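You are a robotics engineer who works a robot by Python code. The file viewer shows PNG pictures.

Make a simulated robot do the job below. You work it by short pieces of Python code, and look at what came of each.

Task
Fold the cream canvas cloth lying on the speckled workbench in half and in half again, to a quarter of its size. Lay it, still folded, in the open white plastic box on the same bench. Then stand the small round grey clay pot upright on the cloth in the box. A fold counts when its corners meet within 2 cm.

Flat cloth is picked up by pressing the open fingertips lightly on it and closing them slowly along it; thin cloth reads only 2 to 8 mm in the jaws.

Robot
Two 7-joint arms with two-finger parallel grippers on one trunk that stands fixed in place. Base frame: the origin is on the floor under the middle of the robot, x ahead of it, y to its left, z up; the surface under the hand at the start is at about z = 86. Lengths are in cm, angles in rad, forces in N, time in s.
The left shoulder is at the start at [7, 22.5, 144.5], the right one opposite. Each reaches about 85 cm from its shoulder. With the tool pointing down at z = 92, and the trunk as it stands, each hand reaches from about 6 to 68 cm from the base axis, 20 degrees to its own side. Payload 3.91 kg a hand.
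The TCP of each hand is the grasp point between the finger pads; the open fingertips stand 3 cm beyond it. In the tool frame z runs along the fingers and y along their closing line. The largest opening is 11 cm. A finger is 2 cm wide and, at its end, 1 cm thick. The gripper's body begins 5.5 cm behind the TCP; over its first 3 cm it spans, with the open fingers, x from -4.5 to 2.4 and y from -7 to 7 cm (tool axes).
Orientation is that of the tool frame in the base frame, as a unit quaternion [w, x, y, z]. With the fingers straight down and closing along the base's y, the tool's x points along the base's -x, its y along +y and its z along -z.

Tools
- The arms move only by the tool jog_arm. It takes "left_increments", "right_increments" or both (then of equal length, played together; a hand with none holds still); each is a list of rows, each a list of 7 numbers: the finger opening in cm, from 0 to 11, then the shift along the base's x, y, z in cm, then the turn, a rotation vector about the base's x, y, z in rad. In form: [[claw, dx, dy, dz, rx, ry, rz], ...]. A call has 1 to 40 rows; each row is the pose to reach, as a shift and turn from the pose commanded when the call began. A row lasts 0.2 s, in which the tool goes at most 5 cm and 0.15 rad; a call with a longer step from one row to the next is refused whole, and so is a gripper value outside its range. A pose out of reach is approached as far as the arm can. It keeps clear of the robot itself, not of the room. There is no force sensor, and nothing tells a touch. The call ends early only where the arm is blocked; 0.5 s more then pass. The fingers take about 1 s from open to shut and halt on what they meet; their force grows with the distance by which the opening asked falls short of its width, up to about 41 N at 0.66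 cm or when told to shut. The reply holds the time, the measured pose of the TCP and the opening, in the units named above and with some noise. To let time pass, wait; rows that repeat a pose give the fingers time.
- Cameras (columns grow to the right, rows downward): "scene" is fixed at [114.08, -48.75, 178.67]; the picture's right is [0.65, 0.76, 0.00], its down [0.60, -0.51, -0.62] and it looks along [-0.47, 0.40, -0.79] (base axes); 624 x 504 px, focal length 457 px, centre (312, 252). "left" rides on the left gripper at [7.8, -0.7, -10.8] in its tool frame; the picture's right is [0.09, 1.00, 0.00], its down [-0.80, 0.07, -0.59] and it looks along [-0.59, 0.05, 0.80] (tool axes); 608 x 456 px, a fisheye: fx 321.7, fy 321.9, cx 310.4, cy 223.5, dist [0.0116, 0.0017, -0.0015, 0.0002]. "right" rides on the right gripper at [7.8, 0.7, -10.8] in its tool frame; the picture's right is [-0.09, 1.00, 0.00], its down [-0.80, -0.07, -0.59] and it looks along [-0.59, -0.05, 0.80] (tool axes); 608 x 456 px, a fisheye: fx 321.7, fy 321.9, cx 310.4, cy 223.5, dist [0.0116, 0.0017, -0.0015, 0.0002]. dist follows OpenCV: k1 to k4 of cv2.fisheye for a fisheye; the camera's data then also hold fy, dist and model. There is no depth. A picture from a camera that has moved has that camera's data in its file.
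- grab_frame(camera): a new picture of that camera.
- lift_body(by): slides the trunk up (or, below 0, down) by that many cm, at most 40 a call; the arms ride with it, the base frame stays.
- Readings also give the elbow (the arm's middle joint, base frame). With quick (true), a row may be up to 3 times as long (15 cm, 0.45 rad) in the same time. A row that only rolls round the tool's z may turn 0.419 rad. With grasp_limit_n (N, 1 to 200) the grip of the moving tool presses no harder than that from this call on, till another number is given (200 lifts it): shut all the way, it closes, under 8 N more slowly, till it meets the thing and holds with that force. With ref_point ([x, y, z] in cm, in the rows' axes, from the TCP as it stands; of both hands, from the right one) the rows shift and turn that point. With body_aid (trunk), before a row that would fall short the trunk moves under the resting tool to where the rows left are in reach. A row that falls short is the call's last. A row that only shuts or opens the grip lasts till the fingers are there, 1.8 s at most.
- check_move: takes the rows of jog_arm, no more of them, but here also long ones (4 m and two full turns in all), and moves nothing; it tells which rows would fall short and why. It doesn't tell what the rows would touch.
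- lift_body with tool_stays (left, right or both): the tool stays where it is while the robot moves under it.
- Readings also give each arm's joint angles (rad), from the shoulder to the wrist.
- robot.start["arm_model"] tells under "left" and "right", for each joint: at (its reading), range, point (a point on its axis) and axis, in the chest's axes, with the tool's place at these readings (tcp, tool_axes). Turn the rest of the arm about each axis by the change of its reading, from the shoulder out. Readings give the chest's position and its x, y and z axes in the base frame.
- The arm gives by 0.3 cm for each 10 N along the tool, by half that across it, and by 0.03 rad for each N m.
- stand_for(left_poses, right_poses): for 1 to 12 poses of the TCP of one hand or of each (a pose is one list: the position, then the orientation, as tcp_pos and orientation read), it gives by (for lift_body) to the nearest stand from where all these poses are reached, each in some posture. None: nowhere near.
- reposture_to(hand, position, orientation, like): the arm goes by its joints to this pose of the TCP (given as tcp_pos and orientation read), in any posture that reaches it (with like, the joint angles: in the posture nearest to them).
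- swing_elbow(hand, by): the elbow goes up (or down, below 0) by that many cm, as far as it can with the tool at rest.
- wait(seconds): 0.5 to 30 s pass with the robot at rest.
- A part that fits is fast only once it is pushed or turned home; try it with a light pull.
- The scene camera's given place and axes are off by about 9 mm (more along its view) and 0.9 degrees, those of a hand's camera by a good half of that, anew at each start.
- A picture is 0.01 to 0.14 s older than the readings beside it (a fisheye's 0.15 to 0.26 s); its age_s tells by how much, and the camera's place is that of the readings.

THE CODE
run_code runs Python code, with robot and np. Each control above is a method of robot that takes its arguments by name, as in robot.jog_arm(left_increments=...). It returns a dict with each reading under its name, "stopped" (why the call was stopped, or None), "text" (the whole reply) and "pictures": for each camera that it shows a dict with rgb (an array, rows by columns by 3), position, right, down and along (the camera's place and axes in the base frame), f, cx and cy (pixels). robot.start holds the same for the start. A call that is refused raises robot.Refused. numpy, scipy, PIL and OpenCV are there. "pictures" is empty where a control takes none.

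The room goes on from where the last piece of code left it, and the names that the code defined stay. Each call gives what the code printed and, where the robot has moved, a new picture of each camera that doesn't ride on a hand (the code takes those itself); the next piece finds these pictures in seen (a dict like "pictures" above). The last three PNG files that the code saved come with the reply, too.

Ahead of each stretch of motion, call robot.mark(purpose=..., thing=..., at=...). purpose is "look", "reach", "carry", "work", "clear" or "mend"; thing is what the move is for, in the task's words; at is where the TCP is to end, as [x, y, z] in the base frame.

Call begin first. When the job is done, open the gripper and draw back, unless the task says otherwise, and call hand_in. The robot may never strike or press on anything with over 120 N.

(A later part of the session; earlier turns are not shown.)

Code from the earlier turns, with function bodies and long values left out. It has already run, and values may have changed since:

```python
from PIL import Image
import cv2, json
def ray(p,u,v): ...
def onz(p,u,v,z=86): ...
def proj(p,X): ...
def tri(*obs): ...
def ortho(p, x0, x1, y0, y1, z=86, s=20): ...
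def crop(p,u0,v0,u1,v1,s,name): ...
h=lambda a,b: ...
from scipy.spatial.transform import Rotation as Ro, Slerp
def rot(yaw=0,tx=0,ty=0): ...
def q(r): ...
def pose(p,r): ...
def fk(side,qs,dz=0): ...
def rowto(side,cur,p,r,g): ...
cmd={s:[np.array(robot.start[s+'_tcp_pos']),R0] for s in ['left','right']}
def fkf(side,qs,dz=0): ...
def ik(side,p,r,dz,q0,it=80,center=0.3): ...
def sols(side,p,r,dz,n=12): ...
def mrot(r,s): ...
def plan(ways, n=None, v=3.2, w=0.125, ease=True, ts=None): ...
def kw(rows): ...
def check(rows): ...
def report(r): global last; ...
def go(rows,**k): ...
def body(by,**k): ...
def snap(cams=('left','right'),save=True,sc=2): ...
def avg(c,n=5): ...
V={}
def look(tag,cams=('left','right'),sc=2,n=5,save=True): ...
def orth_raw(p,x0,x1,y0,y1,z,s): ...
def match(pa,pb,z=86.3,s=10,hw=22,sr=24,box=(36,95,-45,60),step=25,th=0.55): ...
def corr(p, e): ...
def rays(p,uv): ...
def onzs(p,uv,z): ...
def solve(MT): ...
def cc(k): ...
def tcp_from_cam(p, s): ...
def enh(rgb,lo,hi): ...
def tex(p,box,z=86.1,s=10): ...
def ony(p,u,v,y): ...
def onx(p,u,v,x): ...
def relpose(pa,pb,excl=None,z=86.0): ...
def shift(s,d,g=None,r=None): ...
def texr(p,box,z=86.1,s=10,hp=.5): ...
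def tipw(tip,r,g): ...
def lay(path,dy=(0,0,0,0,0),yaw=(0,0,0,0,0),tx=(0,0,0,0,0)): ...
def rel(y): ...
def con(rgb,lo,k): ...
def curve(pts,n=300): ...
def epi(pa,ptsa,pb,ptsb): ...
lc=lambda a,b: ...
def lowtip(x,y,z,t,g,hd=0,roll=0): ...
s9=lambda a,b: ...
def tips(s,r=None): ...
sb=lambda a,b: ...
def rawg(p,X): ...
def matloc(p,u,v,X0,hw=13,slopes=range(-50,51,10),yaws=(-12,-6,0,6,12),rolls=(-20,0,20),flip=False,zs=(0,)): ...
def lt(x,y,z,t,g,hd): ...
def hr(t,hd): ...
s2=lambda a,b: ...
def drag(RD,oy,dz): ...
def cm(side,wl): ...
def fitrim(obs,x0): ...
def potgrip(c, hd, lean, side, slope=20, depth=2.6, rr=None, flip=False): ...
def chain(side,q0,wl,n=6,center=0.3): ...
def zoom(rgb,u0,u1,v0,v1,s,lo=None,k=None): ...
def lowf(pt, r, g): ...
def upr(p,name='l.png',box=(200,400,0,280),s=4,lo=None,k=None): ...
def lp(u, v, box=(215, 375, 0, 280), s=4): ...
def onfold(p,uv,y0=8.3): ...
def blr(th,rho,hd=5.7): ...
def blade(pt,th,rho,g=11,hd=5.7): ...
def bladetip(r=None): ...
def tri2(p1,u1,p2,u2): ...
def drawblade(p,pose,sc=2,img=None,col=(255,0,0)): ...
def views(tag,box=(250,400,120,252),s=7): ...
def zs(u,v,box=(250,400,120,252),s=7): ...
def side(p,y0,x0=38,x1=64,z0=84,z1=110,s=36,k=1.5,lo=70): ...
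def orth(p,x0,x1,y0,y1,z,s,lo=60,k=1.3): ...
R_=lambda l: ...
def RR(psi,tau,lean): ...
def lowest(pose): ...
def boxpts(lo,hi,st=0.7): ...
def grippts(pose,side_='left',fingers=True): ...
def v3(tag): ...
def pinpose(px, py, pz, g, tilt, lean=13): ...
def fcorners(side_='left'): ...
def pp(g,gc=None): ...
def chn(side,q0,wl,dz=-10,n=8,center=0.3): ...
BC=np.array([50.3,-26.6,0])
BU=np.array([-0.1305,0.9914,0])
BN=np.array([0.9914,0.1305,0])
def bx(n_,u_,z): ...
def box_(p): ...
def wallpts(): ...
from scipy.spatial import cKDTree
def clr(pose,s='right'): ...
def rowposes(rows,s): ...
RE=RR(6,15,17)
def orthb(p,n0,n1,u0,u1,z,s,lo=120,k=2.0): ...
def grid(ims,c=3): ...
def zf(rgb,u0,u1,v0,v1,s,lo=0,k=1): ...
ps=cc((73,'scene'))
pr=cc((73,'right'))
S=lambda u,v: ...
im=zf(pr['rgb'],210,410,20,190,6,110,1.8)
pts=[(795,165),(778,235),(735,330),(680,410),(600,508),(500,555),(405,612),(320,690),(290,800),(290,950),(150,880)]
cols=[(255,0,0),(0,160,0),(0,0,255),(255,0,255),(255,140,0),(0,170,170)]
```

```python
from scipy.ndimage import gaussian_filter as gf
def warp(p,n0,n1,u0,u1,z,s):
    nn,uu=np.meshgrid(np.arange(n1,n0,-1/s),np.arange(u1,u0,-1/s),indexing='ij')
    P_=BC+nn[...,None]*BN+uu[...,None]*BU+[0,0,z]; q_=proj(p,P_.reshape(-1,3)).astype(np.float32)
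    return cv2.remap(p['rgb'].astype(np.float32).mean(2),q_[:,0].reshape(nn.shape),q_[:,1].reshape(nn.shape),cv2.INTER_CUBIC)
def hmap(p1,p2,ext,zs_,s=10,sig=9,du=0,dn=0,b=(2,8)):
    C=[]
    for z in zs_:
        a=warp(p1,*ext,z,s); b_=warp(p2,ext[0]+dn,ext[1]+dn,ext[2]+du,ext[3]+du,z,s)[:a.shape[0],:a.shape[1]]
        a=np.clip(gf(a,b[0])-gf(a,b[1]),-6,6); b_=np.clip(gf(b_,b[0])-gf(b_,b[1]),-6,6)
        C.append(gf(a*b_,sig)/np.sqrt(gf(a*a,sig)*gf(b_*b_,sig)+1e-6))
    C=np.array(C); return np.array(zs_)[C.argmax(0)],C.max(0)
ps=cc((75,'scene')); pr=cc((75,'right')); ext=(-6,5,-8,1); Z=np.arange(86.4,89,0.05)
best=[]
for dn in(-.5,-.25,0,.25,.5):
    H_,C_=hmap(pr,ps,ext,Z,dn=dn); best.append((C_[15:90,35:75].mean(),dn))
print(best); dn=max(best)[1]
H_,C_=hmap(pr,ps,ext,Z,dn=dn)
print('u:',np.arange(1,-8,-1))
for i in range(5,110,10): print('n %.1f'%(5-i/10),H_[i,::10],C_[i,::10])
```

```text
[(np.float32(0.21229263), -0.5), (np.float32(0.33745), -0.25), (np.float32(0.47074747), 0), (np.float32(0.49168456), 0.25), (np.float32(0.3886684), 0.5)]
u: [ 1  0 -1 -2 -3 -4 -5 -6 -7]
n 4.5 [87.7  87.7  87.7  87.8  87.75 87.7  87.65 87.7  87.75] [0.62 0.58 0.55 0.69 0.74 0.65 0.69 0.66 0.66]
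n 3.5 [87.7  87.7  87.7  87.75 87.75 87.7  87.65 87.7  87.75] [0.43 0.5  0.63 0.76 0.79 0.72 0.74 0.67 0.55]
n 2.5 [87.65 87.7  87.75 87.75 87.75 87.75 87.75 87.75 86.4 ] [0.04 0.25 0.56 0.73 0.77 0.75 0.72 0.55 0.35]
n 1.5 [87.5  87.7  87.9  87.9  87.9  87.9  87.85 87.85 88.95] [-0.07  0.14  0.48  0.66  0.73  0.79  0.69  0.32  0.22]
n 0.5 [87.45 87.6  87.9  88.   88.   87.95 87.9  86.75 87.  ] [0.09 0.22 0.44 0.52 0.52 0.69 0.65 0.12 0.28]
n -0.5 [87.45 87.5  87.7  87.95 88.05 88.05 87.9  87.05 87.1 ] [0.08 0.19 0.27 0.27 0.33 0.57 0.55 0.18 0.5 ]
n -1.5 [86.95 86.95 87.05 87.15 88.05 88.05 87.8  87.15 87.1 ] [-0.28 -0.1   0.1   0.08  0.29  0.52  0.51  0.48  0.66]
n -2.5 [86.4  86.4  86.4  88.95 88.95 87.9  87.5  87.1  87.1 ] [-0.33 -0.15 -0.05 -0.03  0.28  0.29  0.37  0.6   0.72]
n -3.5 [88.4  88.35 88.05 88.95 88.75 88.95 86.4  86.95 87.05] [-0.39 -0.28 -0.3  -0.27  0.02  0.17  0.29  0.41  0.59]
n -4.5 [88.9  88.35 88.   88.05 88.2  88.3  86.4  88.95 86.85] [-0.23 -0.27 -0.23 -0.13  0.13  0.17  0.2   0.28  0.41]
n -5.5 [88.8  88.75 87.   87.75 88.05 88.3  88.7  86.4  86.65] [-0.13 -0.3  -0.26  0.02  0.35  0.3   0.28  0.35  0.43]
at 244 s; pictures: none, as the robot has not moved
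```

```python
Wc=[tipw(bx(0.6,3.35,88.7),RE,2.8),tipw(bx(0.6,3.4,88.65),RE,1.4),tipw(bx(0.6,3.4,88.62),RE,0),tipw(bx(0.6,3.4,88.6),RE,0)]
print([clr(p_)[0] for p_ in Wc])
WO=[tipw(bx(0.6,2.8,94),RR(6,11,18),0),tipw(bx(0.6,3.5,104),RR(6,0,19),0),tipw(bx(1,9,112),RR(5,-14,19),0),tipw((50,-3,112.5),RR(3,-27,19),0),tipw((51,12,107),RR(1,-36,18),0),tipw((51,17.5,101),RR(0,-40,18),0)]
WL=[tipw((51,16.5,96.5),RR(0,-42,17),0),tipw((51,12.5,91),RR(0,-44,17),0),tipw((51,7,87.9),RR(0,-45,17),0)]
rows=plan({'right':WO+WL},v=3.0,w=0.11); t=check(rows); print([clr(p_)[0] for p_ in rowposes(rows,'right')])
chain('right',last['right_joint angles'],WO+WL); print(lowest(WL[-1]), lowest((WL[-1][0],WL[-1][1],4.4)))
```

```text
[1.14, 1.08, 1.07, 1.07]
29 rows: every row is in reach
[1.89, 3.27, 5.95, 9.03, 10.27, 11.97, 13.59, 15.3, 16.11, 15.6, 15.26, 15.57, 16.54, 17.92, 19.1, 18.81, 18.71, 18.89, 19.2, 19.65, 19.98, 18.96, 16.71, 14.52, 12.15, 9.92, 7.17, 5.06, 4.2]
   [ 49.6 -23.3  96.8] q [ 1.49  0.83 -1.9   1.82 -1.14 -0.5  -0.75] err 0.00 margin 0.32 el [ 28.59 -43.33 132.16]
   [ 49.5 -23.2 106.8] q [ 1.78  1.   -1.91  1.98 -1.16 -0.21 -0.73] err 0.00 margin 0.31 el [ 24.51 -46.8  137.48]
   [ 49.2 -18.3 114.8] q [ 1.94  1.03 -1.86  2.03 -1.12  0.06 -0.59] err 0.00 margin 0.34 el [ 23.1  -47.29 140.19]
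   [ 49.1  -4.3 115. ] q [ 1.78  0.78 -1.72  2.   -0.96 -0.02 -0.29] err 0.00 margin 0.51 el [ 29.35 -42.14 138.95]
   [ 50.1  10.3 109.3] q [ 1.5   0.4  -1.64  1.73 -0.8  -0.22 -0.26] err 0.00 margin 0.67 el [ 35.33 -32.33 132.28]
   [ 50.1  15.7 103.2] q [ 1.26  0.26 -1.58  1.56 -0.67 -0.34 -0.44] err 0.00 margin 0.66 el [ 35.04 -28.39 125.38]
   [50.1 14.6 98.6] q [ 1.09  0.3  -1.52  1.5  -0.6  -0.33 -0.63] err 0.00 margin 0.70 el [ 32.98 -29.4  121.02]
   [50.1 10.5 93.1] q [ 0.93  0.39 -1.48  1.47 -0.49 -0.26 -0.83] err 0.00 margin 0.79 el [ 29.85 -32.18 117.5 ]
   [50.1  5.  89.9] q [ 0.82  0.51 -1.41  1.47 -0.46 -0.17 -0.97] err 0.00 margin 0.91 el [ 26.97 -35.56 116.18]
(array([44.21, -2.77, 87.77]), array([50.04,  6.5 , 86.99])) (array([44.21, -2.77, 87.77]), array([50.04,  4.94, 85.43]))
at 244 s; pictures: scene
```

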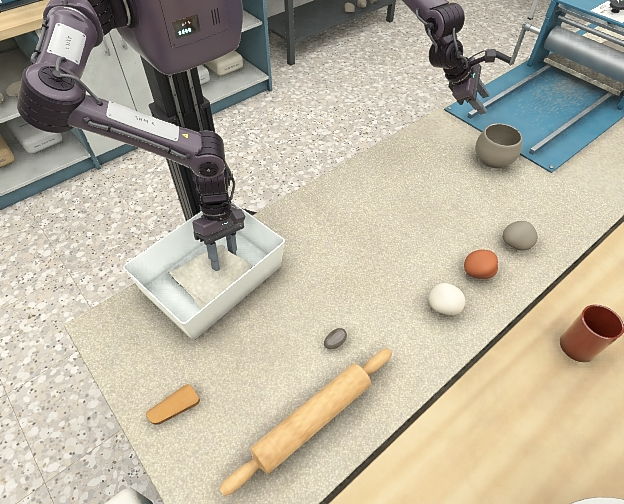

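```python
rows={'right':np.array([rowto('right',cmd['right'],*w_) for w_ in Wc+[tipw(bx(0.6,3.38,88.65),RE,0)]])}
robot.mark(purpose='mend',thing='cream canvas cloth',at=[float(x) for x in Wc[-1][0]])
r=go(rows)
V[76,'right']=avg('right',4)
print('opening',r['right_opening'])
if 0.3<r['right_opening']<0.8:
    rows=plan({'right':WO},v=3.0,w=0.11); t=check(rows); cl=[clr(p_)[0] for p_ in rowposes(rows,'right')]
    assert 'every row' in t and min(cl)>1.0
    robot.mark(purpose='mend',thing='cream canvas cloth',at=[float(x) for x in WO[-1][0]])
    r=go(rows)
V[77,'right']=avg('right',6); V[77,'scene']=avg('scene',16)
zoom(V[77,'scene']['rgb'],280,400,130,240,9,40,1.2).save('z.png')
Image.fromarray(V[76,'right']['rgb']).resize((912,684),Image.BICUBIC).save('l.png')
Image.fromarray(V[77,'right']['rgb']).resize((1216,912),Image.BICUBIC).save('r.png')
```

```text
t 250.2 stopped None chest [0.54, 0.16, 134.07]
left pos [58.33, 58.58, 104.22] err [-0.26 -0.08  0.17] roterr(deg) [-0.18  0.07  0.13] open 4.45 q [1.426, 1.173, -1.669, 1.302, -0.944, -0.67, -1.089] el [20.16, 49.52, 131.89]
right pos [49.43, -22.56, 91.5] err [-0.07 -0.04  0.08] roterr(deg) [-0.55 -0.36  0.13] open 0.46 q [1.541, 0.653, -2.135, 1.737, -1.037, -0.517, -0.649] el [31.82, -39.78, 132.18]
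opening 0.46
23 rows: every row is in reach
t 255.4 stopped None chest [0.74, 0.27, 133.71]
left pos [58.37, 58.57, 104.2] err [-0.22 -0.09  0.15] roterr(deg) [-0.18  0.07  0.13] open 4.45 q [1.431, 1.176, -1.665, 1.309, -0.956, -0.675, -1.086] el [20.05, 49.25, 131.78]
right pos [50.03, 15.64, 103.17] err [-0.04 -0.03 -0.02] roterr(deg) [-0.11  0.15 -0.02] open 0.38 q [1.461, 0.25, -1.805, 1.611, -0.557, -0.262, -0.25] el [36.46, -28.25, 130.15]
at 256 s; pictures: scene, z.png, l.png, r.png
```

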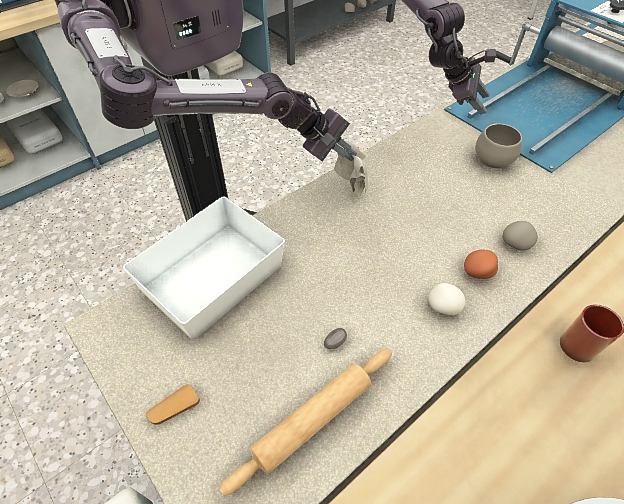

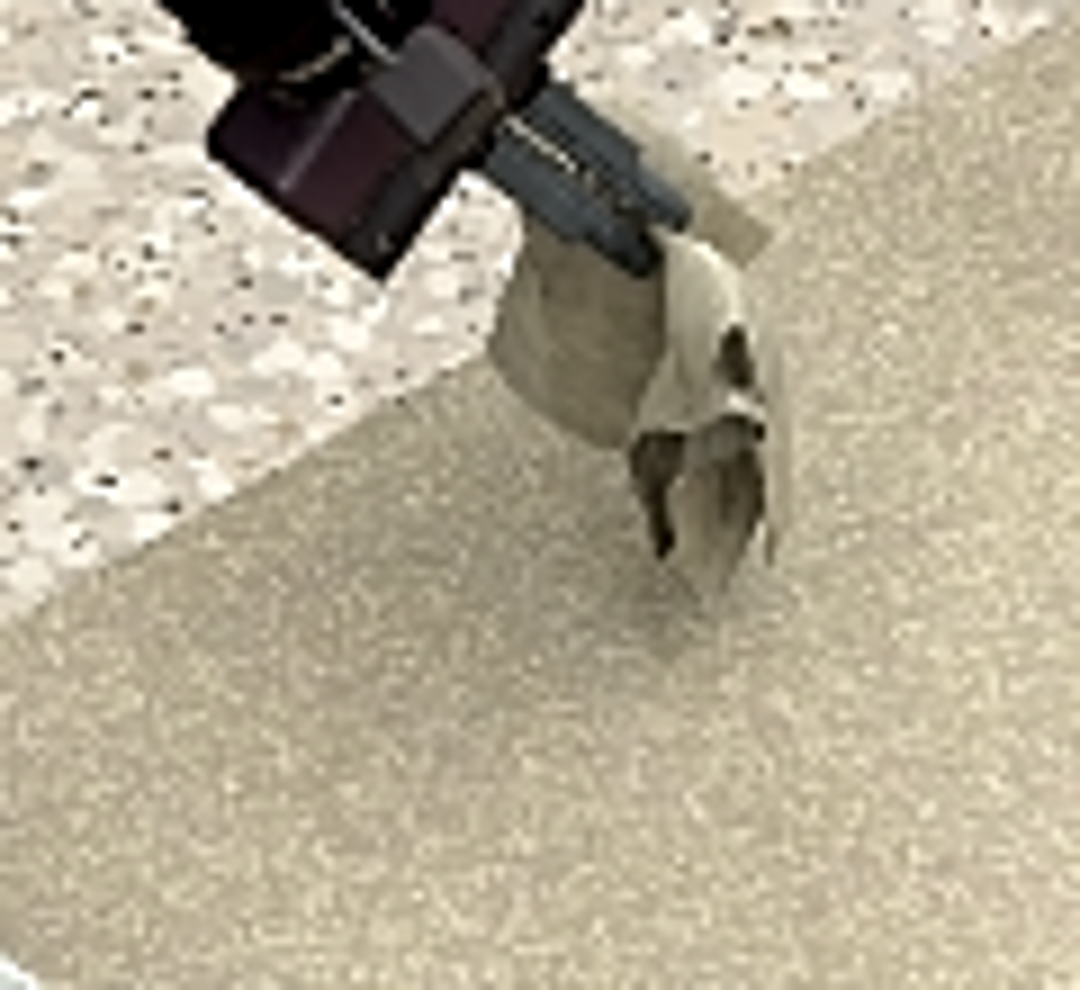

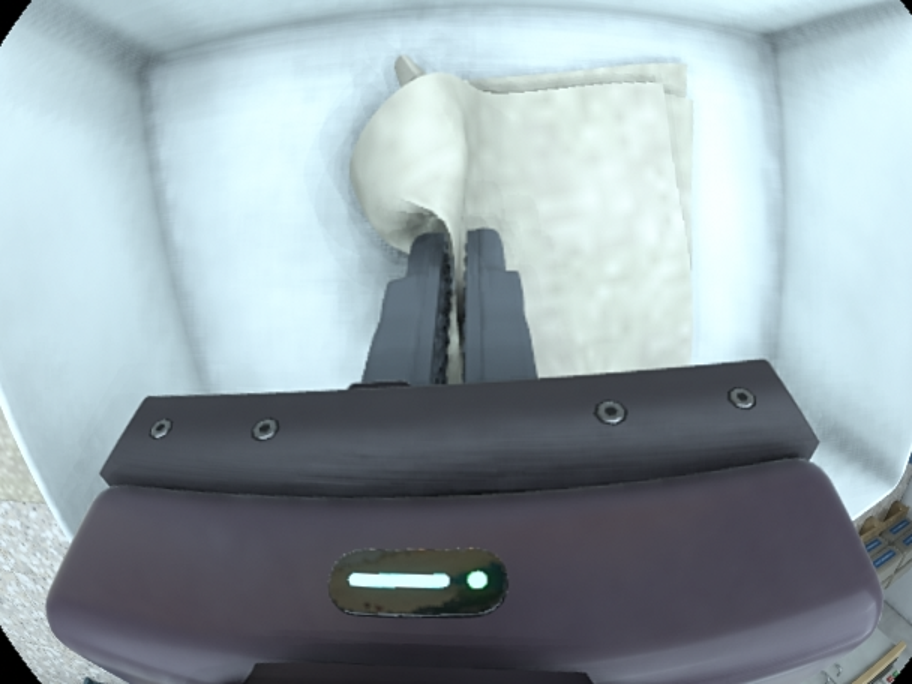

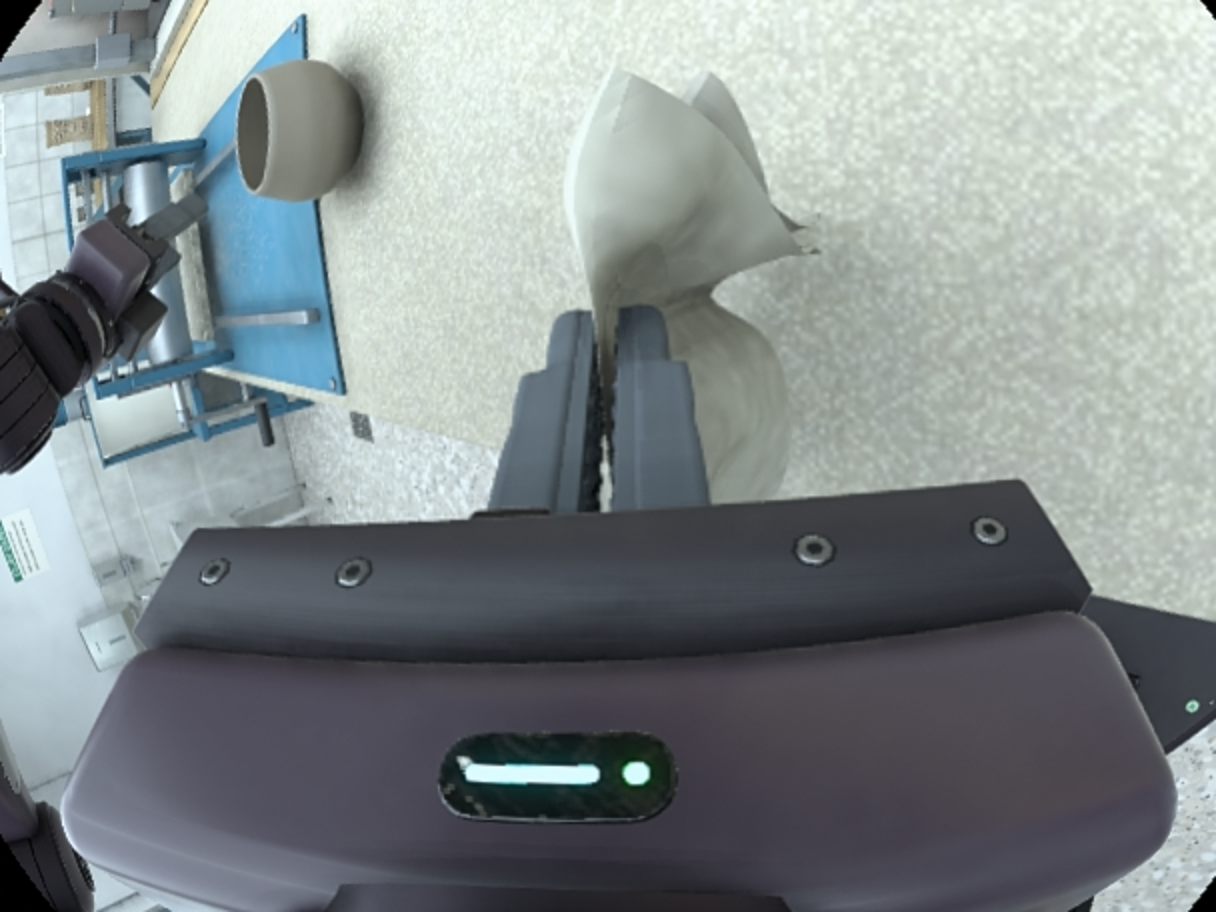

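```python
W1=[tipw((50.5,21,102.3),RR(0,-24,19),0),tipw((50,23,102.5),RR(0,-6,20),0)]
rows=plan({'right':W1},v=2.5,w=0.11); t=check(rows)
chain('right',last['right_joint angles'],W1)
assert 'every row' in t
robot.mark(purpose='mend',thing='cream canvas cloth',at=[float(x) for x in W1[-1][0]])
r=go(rows)
V[78,'right']=avg('right',6); V[78,'scene']=avg('scene',16)
zoom(V[78,'scene']['rgb'],300,420,110,220,9,40,1.2).save('z.png')
Image.fromarray(V[78,'right']['rgb']).resize((1216,912),Image.BICUBIC).save('r.png')
```

```text
8 rows: right hand would fall short: row 7, 8 (row 7: the arm would meet the robot's body; short by 0.3 cm and 0.052 rad; no clear posture reaches the last pose from here; it does with the tool turned by [0.244, -0.017, 0.087] rad about the base axes; with body_aid the robot looks for a place from which the rows are in reach)
   [ 49.5  19.8 104.9] q [ 1.44 -0.06 -1.64  1.32 -1.   -0.35 -0.23] err 0.00 margin 0.34 el [ 36.54 -18.63 130.58]
   [ 49.   22.7 105.3] q [ 1.54 -0.4  -1.7   0.87 -1.28 -0.27 -0.24] err 3.68 margin 0.00 el [ 33.81  -9.02 133.3 ]
Traceback (most recent call last):
  File "code156", line 4, in <module>
    assert 'every row' in t
           ^^^^^^^^^^^^^^^^
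AssertionError
at 256 s; pictures: scene
```

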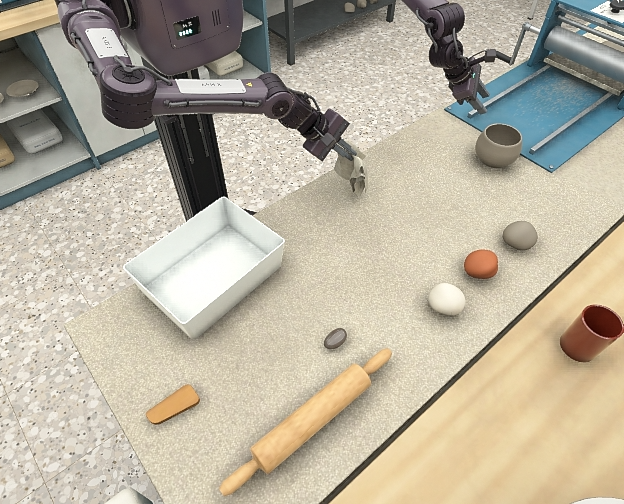

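```python
pr=cc((77,'right')); ps=cc((77,'scene')); tp=np.mean(tips('right'),0); print(tp)
for uv in [(818,252),(822,216),(803,228),(712,295),(775,360),(787,440),(770,500)]:
    print(uv,[(onz(pr,*h(*uv),z)-[tp[0],tp[1],0],round(float(np.linalg.norm(onz(pr,*h(*uv),z)-tp)),1)) for z in(87,88.5,90)])
zoom(V[77,'right']['rgb'],270,430,20,260,4,100,1.7).save('r.png')
WL=[tipw((53,21.5,102),RR(0,-38,18),0),tipw((54,23.5,100),RR(0,-37,18),0),tipw((52.3,19.5,96.5),RR(0,-37,17),0),tipw((51.2,13.5,91.5),RR(0,-40,17),0),tipw((51,6.5,88.0),RR(0,-44,17),0)]
rows=plan({'right':WL},v=2.0,w=0.11); t=check(rows); print([clr(p_)[0] for p_ in rowposes(rows,'right')])
```

```text
[ 50.95  17.47 100.98]
(818, 252) [(array([ 1.47,  0.79, 87.  ]), 14.1), (array([ 1.53,  0.09, 88.5 ]), 12.6), (array([ 1.6, -0.6, 90. ]), 11.1)]
(822, 216) [(array([ 2.97,  0.52, 87.  ]), 14.3), (array([ 2.95, -0.16, 88.5 ]), 12.8), (array([ 2.92, -0.84, 90.  ]), 11.4)]
(803, 228) [(array([ 2.49,  1.43, 87.  ]), 14.3), (array([ 2.5,  0.7, 88.5]), 12.7), (array([ 2.5 , -0.04, 90.  ]), 11.3)]
(712, 295) [(array([-0.47,  6.34, 87.  ]), 15.4), (array([-0.29,  5.31, 88.5 ]), 13.6), (array([-0.11,  4.28, 90.  ]), 11.8)]
(775, 360) [(array([-3.35,  3.1 , 87.  ]), 14.7), (array([-3.  ,  2.26, 88.5 ]), 13.0), (array([-2.65,  1.43, 90.  ]), 11.4)]
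(787, 440) [(array([-7.07,  2.55, 87.  ]), 15.9), (array([-6.49,  1.75, 88.5 ]), 14.2), (array([-5.91,  0.95, 90.  ]), 12.5)]
(770, 500) [(array([-10.29,   3.5 ,  87.  ]), 17.7), (array([-9.52,  2.64, 88.5 ]), 15.9), (array([-8.75,  1.78, 90.  ]), 14.2)]
17 rows: every row is in reach
[20.11, 21.64, 23.05, 24.04, 23.86, 22.37, 20.35, 18.52, 16.74, 14.93, 13.14, 11.38, 9.66, 8.0, 6.31, 4.85, 4.22]
at 256 s; pictures: scene, r.png
```

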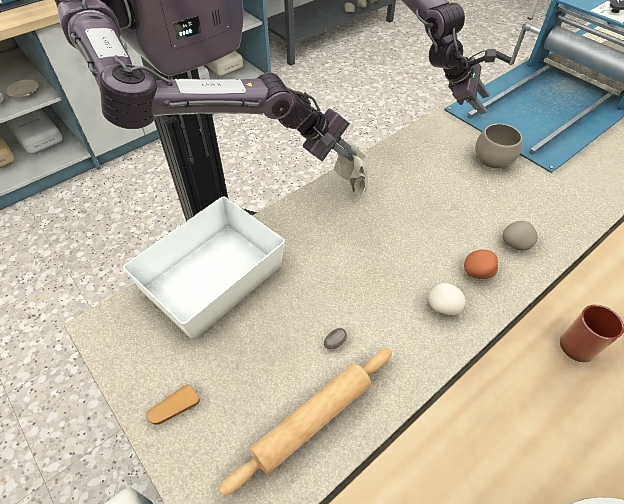

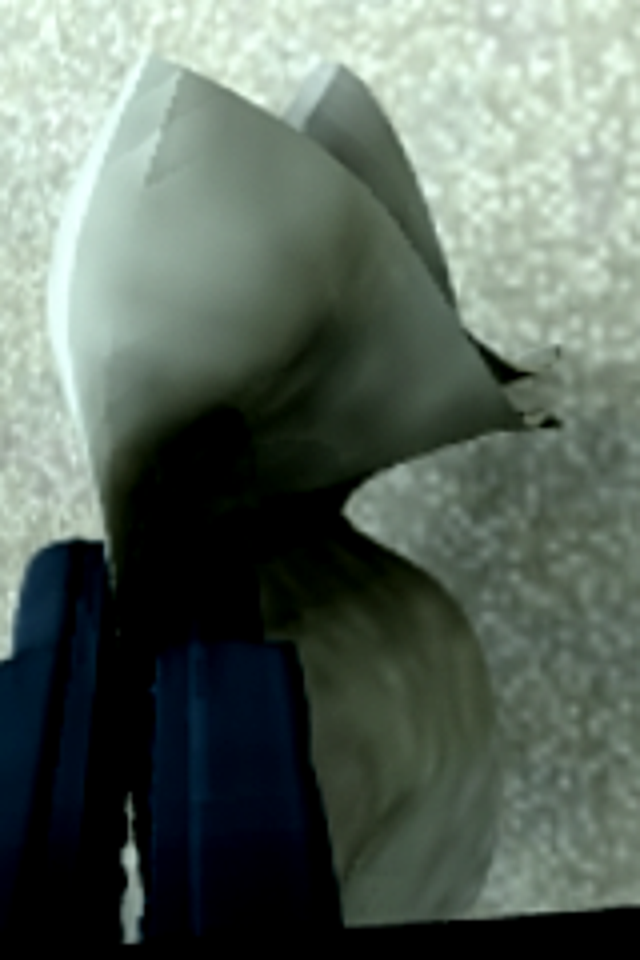

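```python
RF=RR(0,-44,17)
WL=[tipw((54.5,21,101.8),RR(0,-39,18),0),tipw((57,23,101.3),RR(0,-38,18),0),tipw((56.2,22.6,99.4),RR(0,-38,18),0),tipw((53,19.6,97.3),RR(0,-38,17),0),tipw((51.3,15,93.5),RR(0,-40,17),0),tipw((51,10.5,90),RR(0,-42,17),0),tipw((51,6.5,88.1),RF,0)]
rows=plan({'right':WL},v=1.9,w=0.11); t=check(rows); cl=[clr(p_)[0] for p_ in rowposes(rows,'right')]; print(min(cl),lowest(WL[-1]))
assert 'every row' in t and min(cl)>2
robot.mark(purpose='mend',thing='cream canvas cloth',at=[float(x) for x in WL[-1][0]])
r=go(rows)
V[78,'right']=avg('right',6); V[78,'scene']=avg('scene',16)
zoom(V[78,'scene']['rgb'],290,400,150,245,9,40,1.2).save('z.png')
Image.fromarray(V[78,'right']['rgb']).resize((1216,912),Image.BICUBIC).save('r.png')
```

```text
19 rows: every row is in reach
4.29 (array([44.21, -3.27, 88.14]), array([50.04,  5.98, 87.2 ]))
t 259.8 stopped None chest [0.56, 0.3, 133.88]
left pos [58.34, 58.61, 104.19] err [-0.25 -0.05  0.14] roterr(deg) [-0.18  0.07  0.13] open 4.45 q [1.426, 1.173, -1.667, 1.302, -0.946, -0.672, -1.087] el [20.55, 49.43, 131.93]
right pos [50.2, 4.54, 90.27] err [0.08 0.03 0.11] roterr(deg) [ 0.8  -0.2   0.08] open 0.37 q [1.257, 0.49, -2.028, 1.548, -0.133, -0.093, -0.565] el [32.53, -34.94, 124.83]
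at 260 s; pictures: scene, z.png, r.png
```

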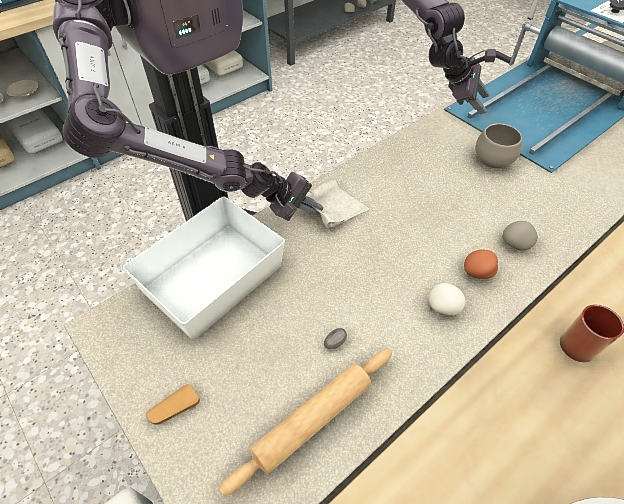

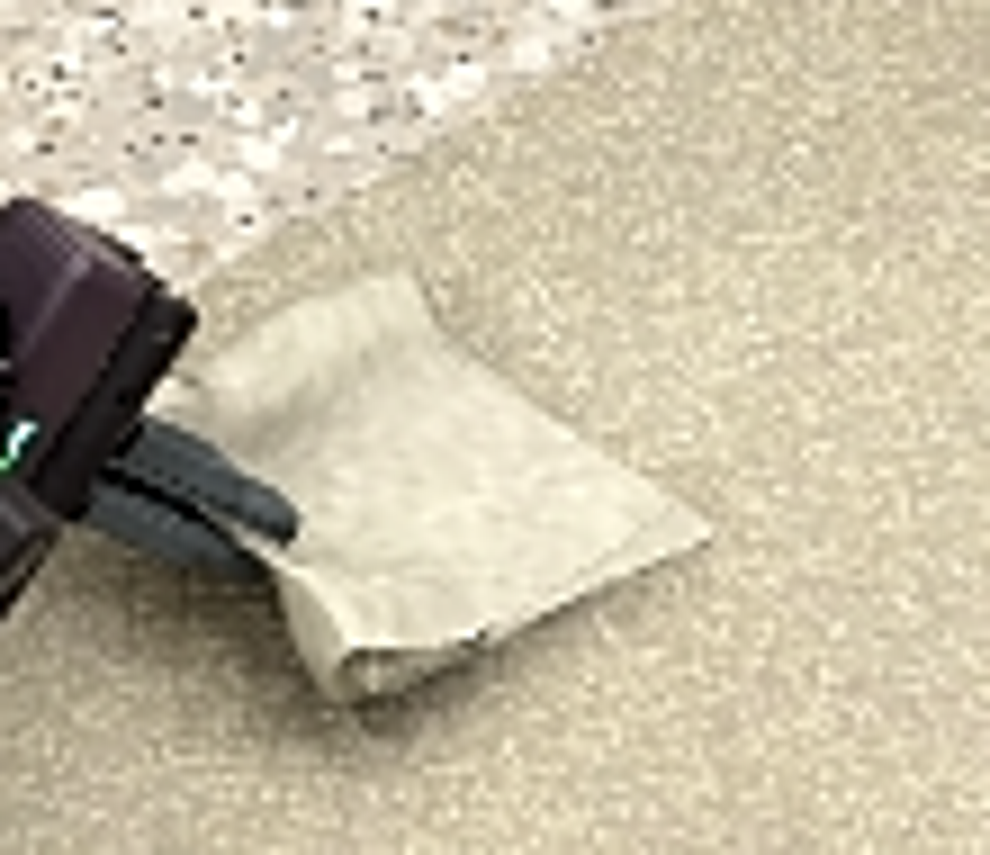

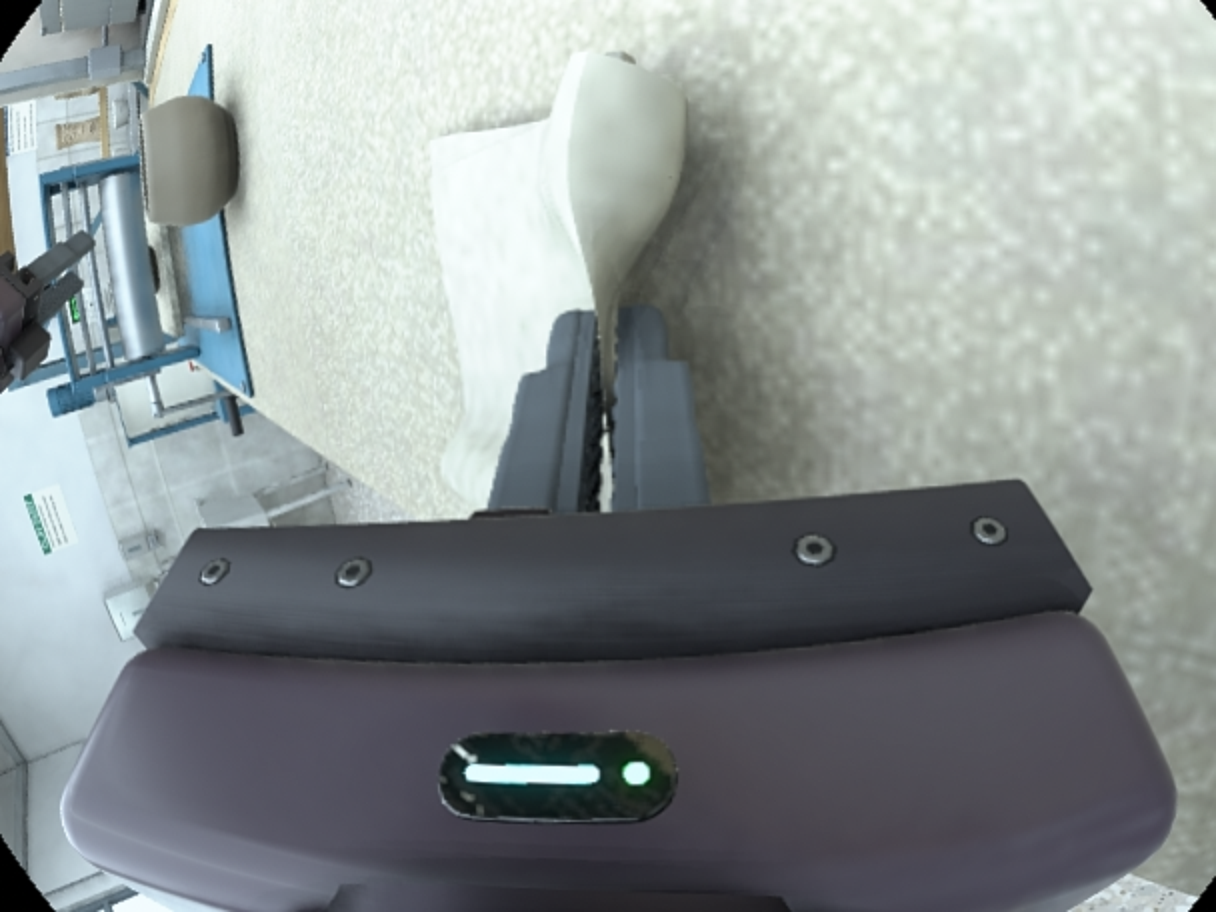

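```python
V[78,'scene']=avg('scene',40); V[78,'right']=avg('right',20)
ps=cc((78,'scene')); pr=cc((78,'right'))
Image.fromarray(orth(ps,38,64,0,26,86.5,36,lo=80,k=1.6)).save('o.png')
zoom(V[78,'right']['rgb'],200,350,15,135,7,170,3).save('r.png')
print(tri2(ps,zs(712,535,box=(290,400,150,245),s=9),pr,h(431,141)))
```

```text
(array([58.24, 18.25, 86.32]), 0.28)
at 260 s; pictures: o.png, r.png
```

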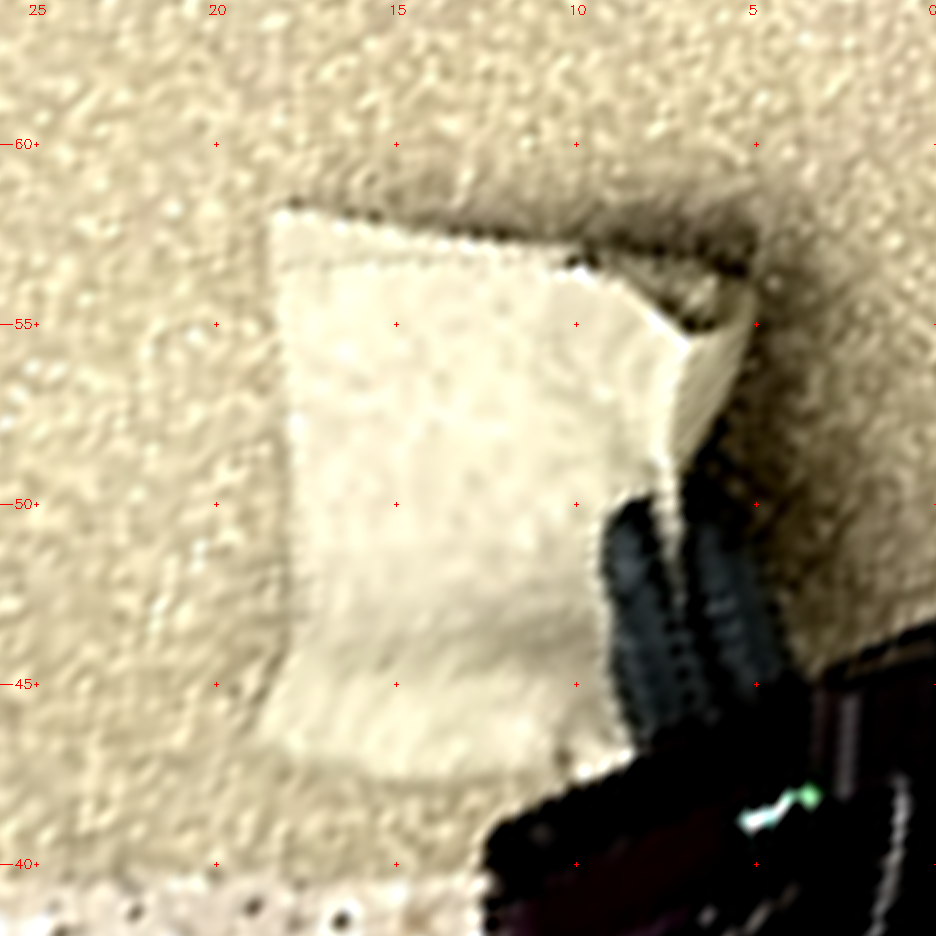

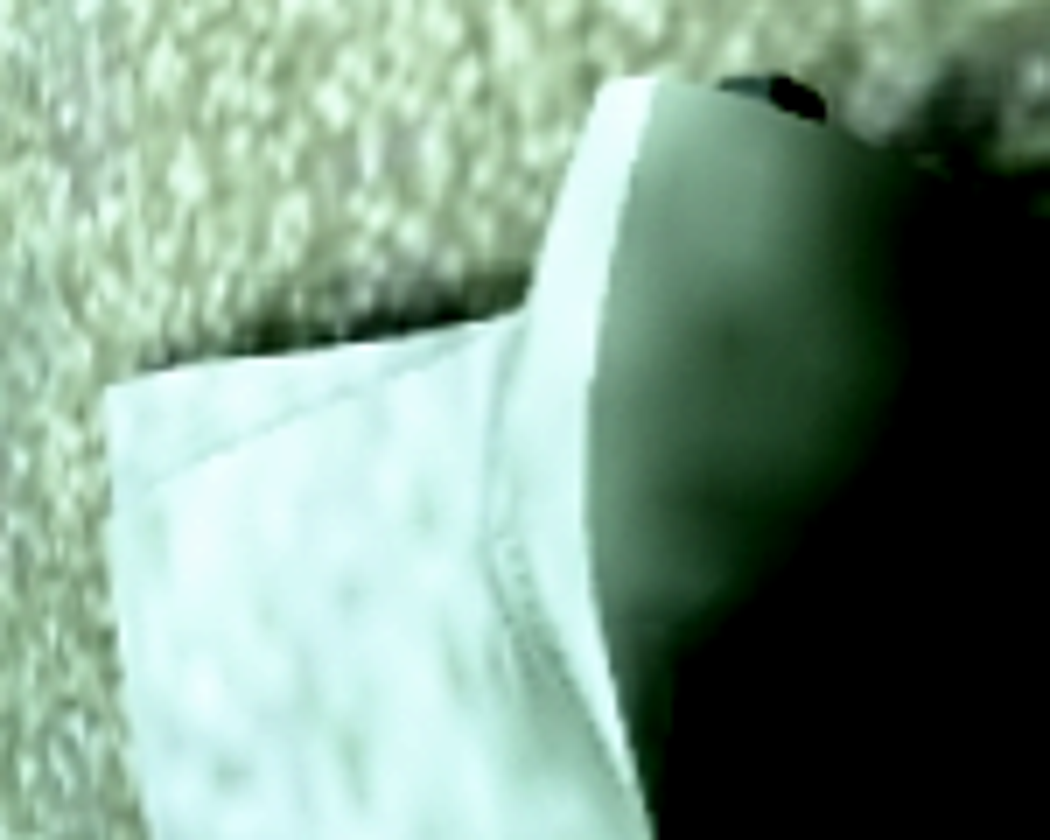

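```python
yv=RF.apply([0,1,0]); yv=yv if yv[2]>0 else -yv
LF2=np.array([51,6.5,88.1])-yv*0.18; print(LF2)
def RLx(tilt,lean=-6):  # closing along x, camera at +y; tilt>0 lowers the +x finger; lean>0 points the fingers to +y
    return Ro.from_euler('y',tilt,degrees=True)*Ro.from_euler('x',lean,degrees=True)*rot(-90)
r_=RLx(2.3); print(r_.apply(np.eye(3)))
gL=tipw((56,15.8,90.5),r_,3.8)
mid=(np.array([57,36,103]),Ro.from_rotvec((r_*cmd['left'][1].inv()).as_rotvec()*0.6)*cmd['left'][1],4.0)
pre=tipw((56.2,19,95.5),r_,3.8)
rl=plan({'left':[mid,pre,gL]},v=3.8)['left']; n=len(rl)
gs=[1.0,2.0,3.0,3.8,4.0]+[4.0]*(n-5); ge=[0.6,1.3,2.2,3.1,3.8,4.0]+[4.0]*(n-6)
rr_=np.array([rowto('right',cmd['right'],lowf(LF2,RF,b)[0],RF,a) for a,b in zip(gs,ge)])
rows={'left':rl,'right':rr_}; t=check(rows)
chain('left',last['left_joint angles'],[mid,pre,gL])
A=grippts(tipw((56,16.5,86.3),r_,3.8),'left'); B=grippts(lowf(LF2,RF,4.0),'right'); print('hand gap',cKDTree(A).query(B)[0].min())
```

```text
[51.    6.37 87.97]
[[-0.    0.99 -0.1 ]
 [ 1.    0.   -0.04]
 [-0.04 -0.1  -0.99]]
16 rows: every row is in reach
   [ 57  36 103] q [ 1.78  0.67 -2.17  1.26 -1.29  0.06  0.17] err 0.00 margin 0.18 el [ 31.26  39.73 138.52]
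   [56.3 19.3 98.5] q [ 1.63  0.51 -2.03  1.24 -1.13  0.28  0.76] err 0.00 margin 0.33 el [ 34.    35.64 135.11]
   [56.1 16.1 93.5] q [ 1.49  0.42 -1.97  1.14 -1.1   0.21  0.76] err 0.00 margin 0.37 el [ 34.94  33.08 131.35]
hand gap 5.136770013168957
at 260 s; pictures: scene
```

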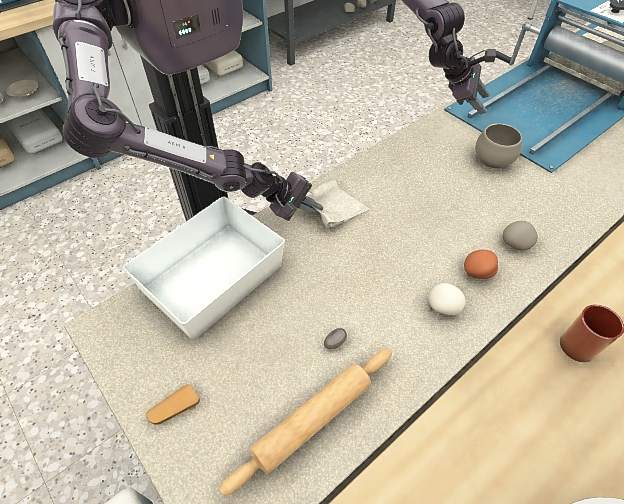

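```python
robot.mark(purpose='mend',thing='cream canvas cloth',at=[float(x) for x in gL[0]])
r=go(rows)
def v4(tag):
    V[tag,'left']=avg('left',14); V[tag,'scene']=avg('scene',20); V[tag,'right']=avg('right',10)
    Image.fromarray(orth(cc((tag,'left')),47,63,9,23,86.5,64,lo=110,k=1.9)).save('o.png')
    zoom(V[tag,'scene']['rgb'],295,385,160,240,11,60,1.4).save('z.png')
    zoom(V[tag,'right']['rgb'],180,440,10,260,4,130,2.0).save('r.png')
v4(79)
```

```text
t 264.1 stopped None chest [0.69, 0.1, 134.0]
left pos [56.05, 16.15, 93.78] err [-0.07  0.04  0.3 ] roterr(deg) [0.16 0.3  0.02] open 3.87 q [1.518, 0.445, -1.984, 1.194, -1.1, 0.213, 0.792] el [34.95, 33.52, 132.03]
right pos [50.18, 5.66, 91.38] err [ 0.06 -0.16 -0.05] roterr(deg) [-0.06  0.37  0.06] open 4.04 q [1.274, 0.464, -2.005, 1.555, -0.182, -0.115, -0.538] el [33.38, -34.06, 125.34]
at 264 s; pictures: scene, o.png, z.png, r.png
```

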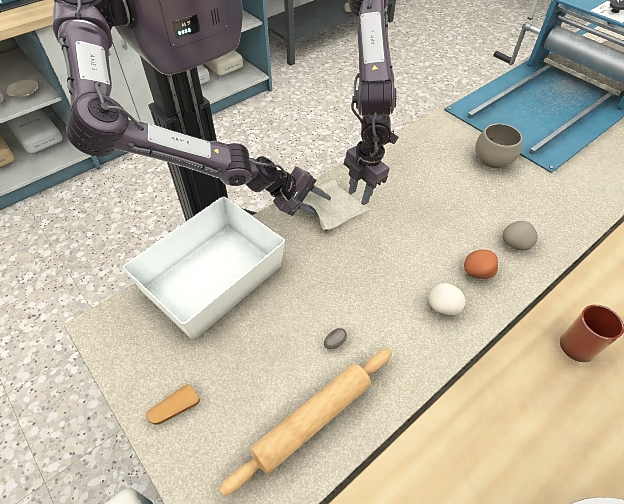

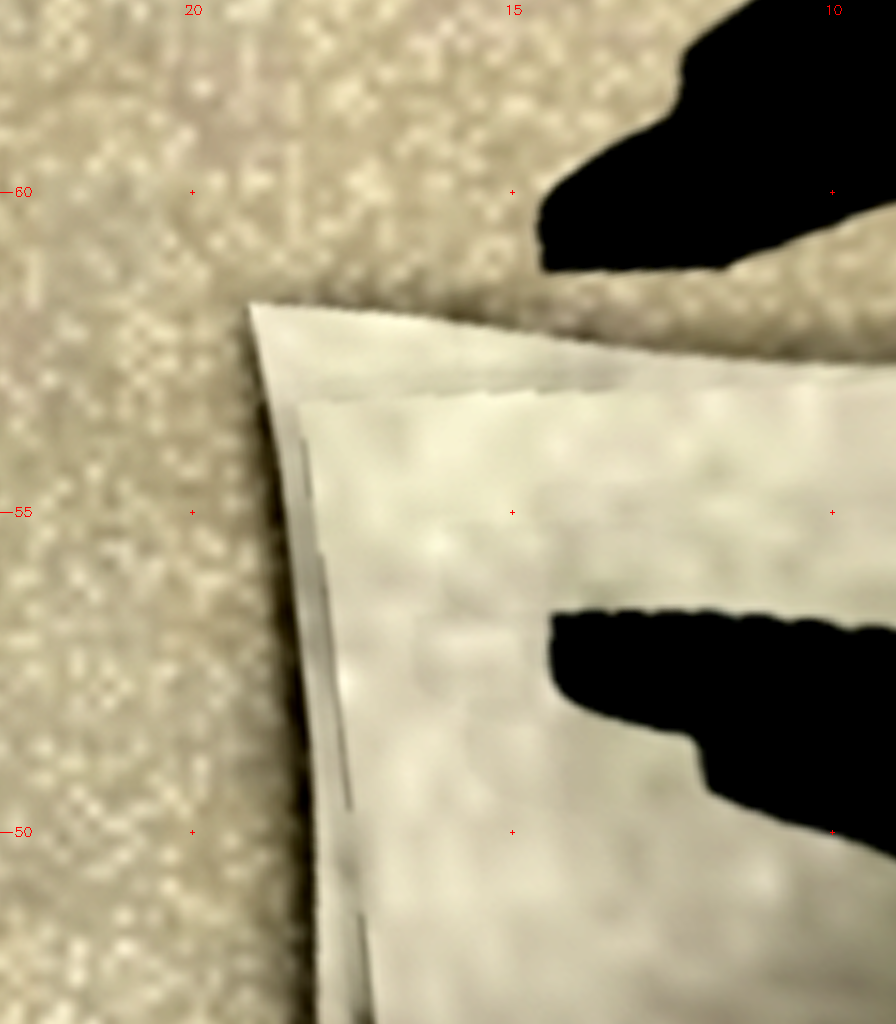

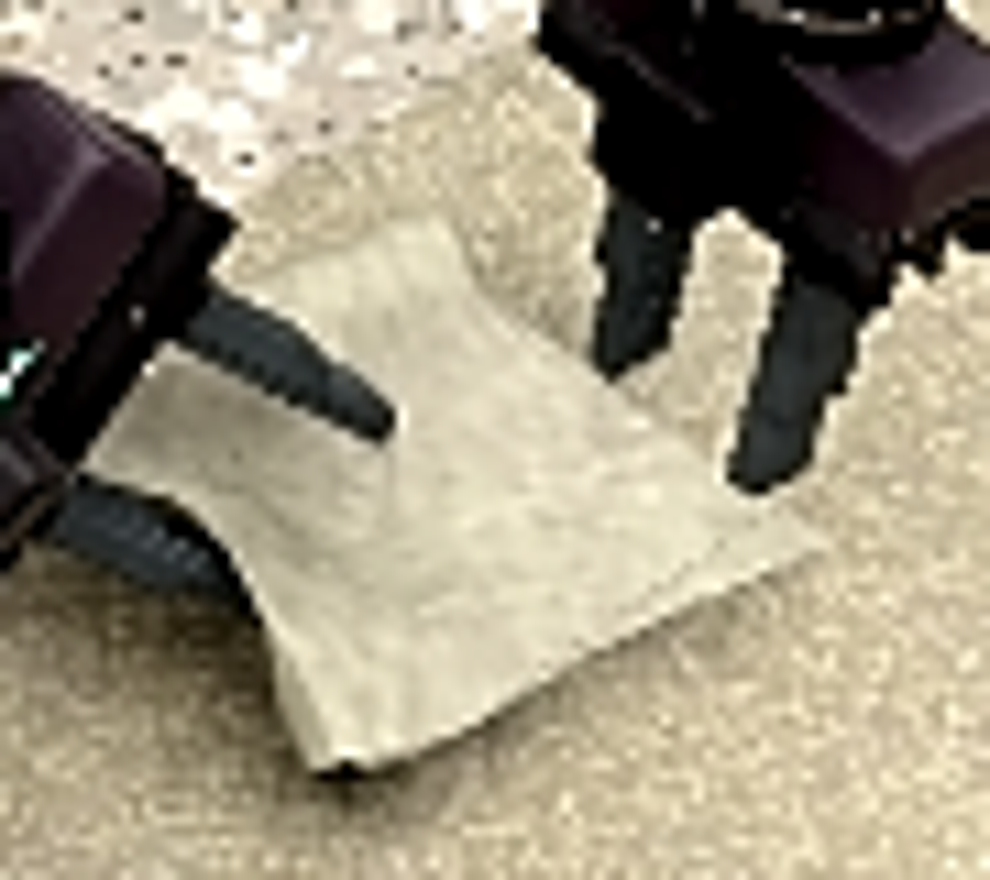

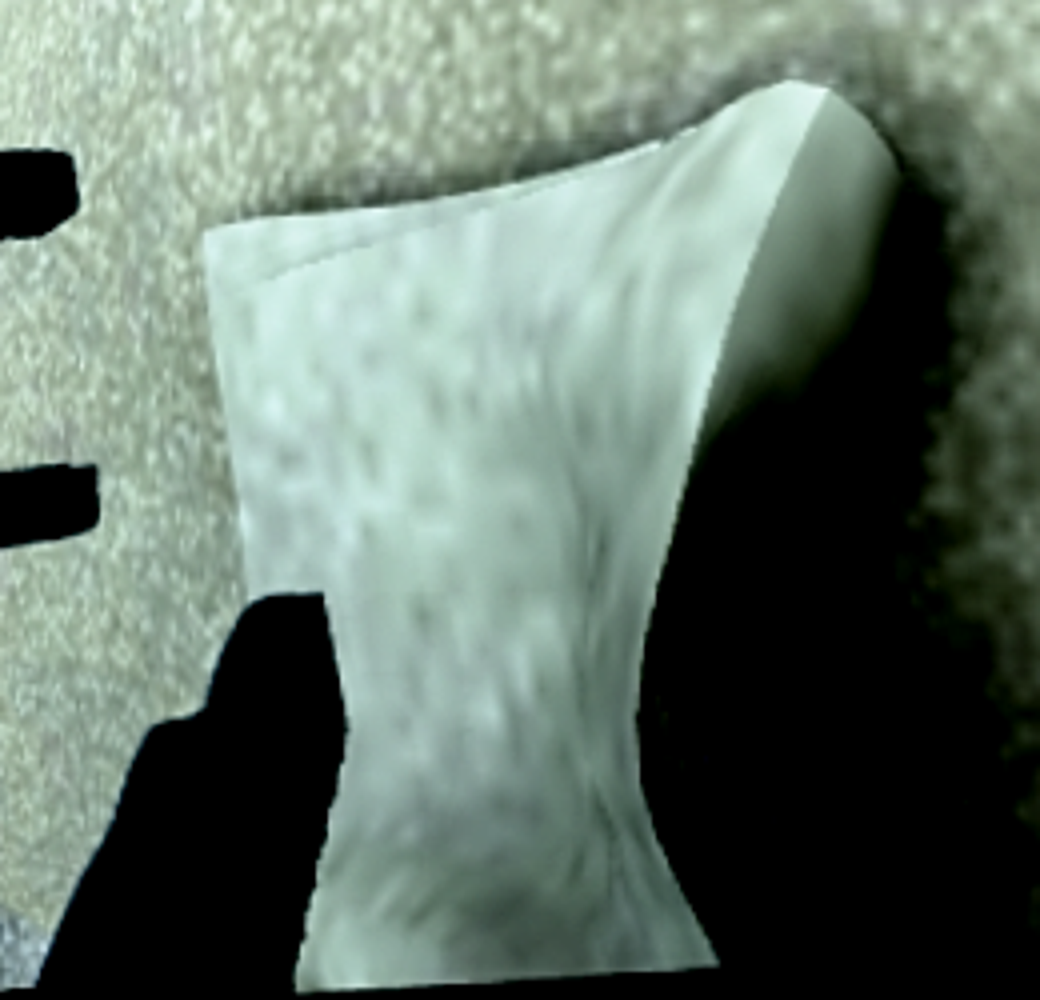

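```python
def pinx(P,z,g,hd=12,dh=0.38,lean=-2.5):
    r_=Ro.from_euler('z',hd,degrees=True)*RLx(np.degrees(np.arcsin(dh/(g+0.3)))-0.3,lean)
    return (np.array([P[0],P[1],z])-r_.apply([0,g/2,3]),r_,g)
PX=(57.92,17.1)
W=[pinx(PX,88.0,4.5),pinx(PX,86.6,4.5),pinx(PX,85.95,4.5)]
rows=plan({'left':W},v=1.0); t=check(rows); assert 'every row' in t
robot.mark(purpose='mend',thing='cream canvas cloth',at=[float(x) for x in W[-1][0]])
r=go(rows)
def tipsL(n=1):
    R_=mrot(last,'left'); P_=np.array(last['left_tcp_pos']); g=last['left_opening']
    return P_+R_.apply([0,g/2,3]),P_+R_.apply([0,-g/2,3])
print(tipsL())
v4(80)
```

```text
7 rows: every row is in reach
t 265.8 stopped None chest [0.7, 0.08, 134.0]
left pos [55.82, 16.76, 89.49] err [-0.09 -0.05  0.38] roterr(deg) [-0.18  0.25  0.1 ] open 4.46 q [1.417, 0.379, -1.974, 1.056, -1.103, 0.178, 0.941] el [34.99, 32.07, 129.26]
right pos [50.19, 5.64, 91.38] err [ 0.07 -0.18 -0.05] roterr(deg) [-0.06  0.37  0.06] open 4.04 q [1.274, 0.464, -2.005, 1.555, -0.182, -0.115, -0.538] el [33.38, -34.06, 125.34]
(array([57.79, 17.04, 86.33]), array([53.44, 16.11, 86.68]))
at 266 s; pictures: scene, o.png, z.png, r.png
```

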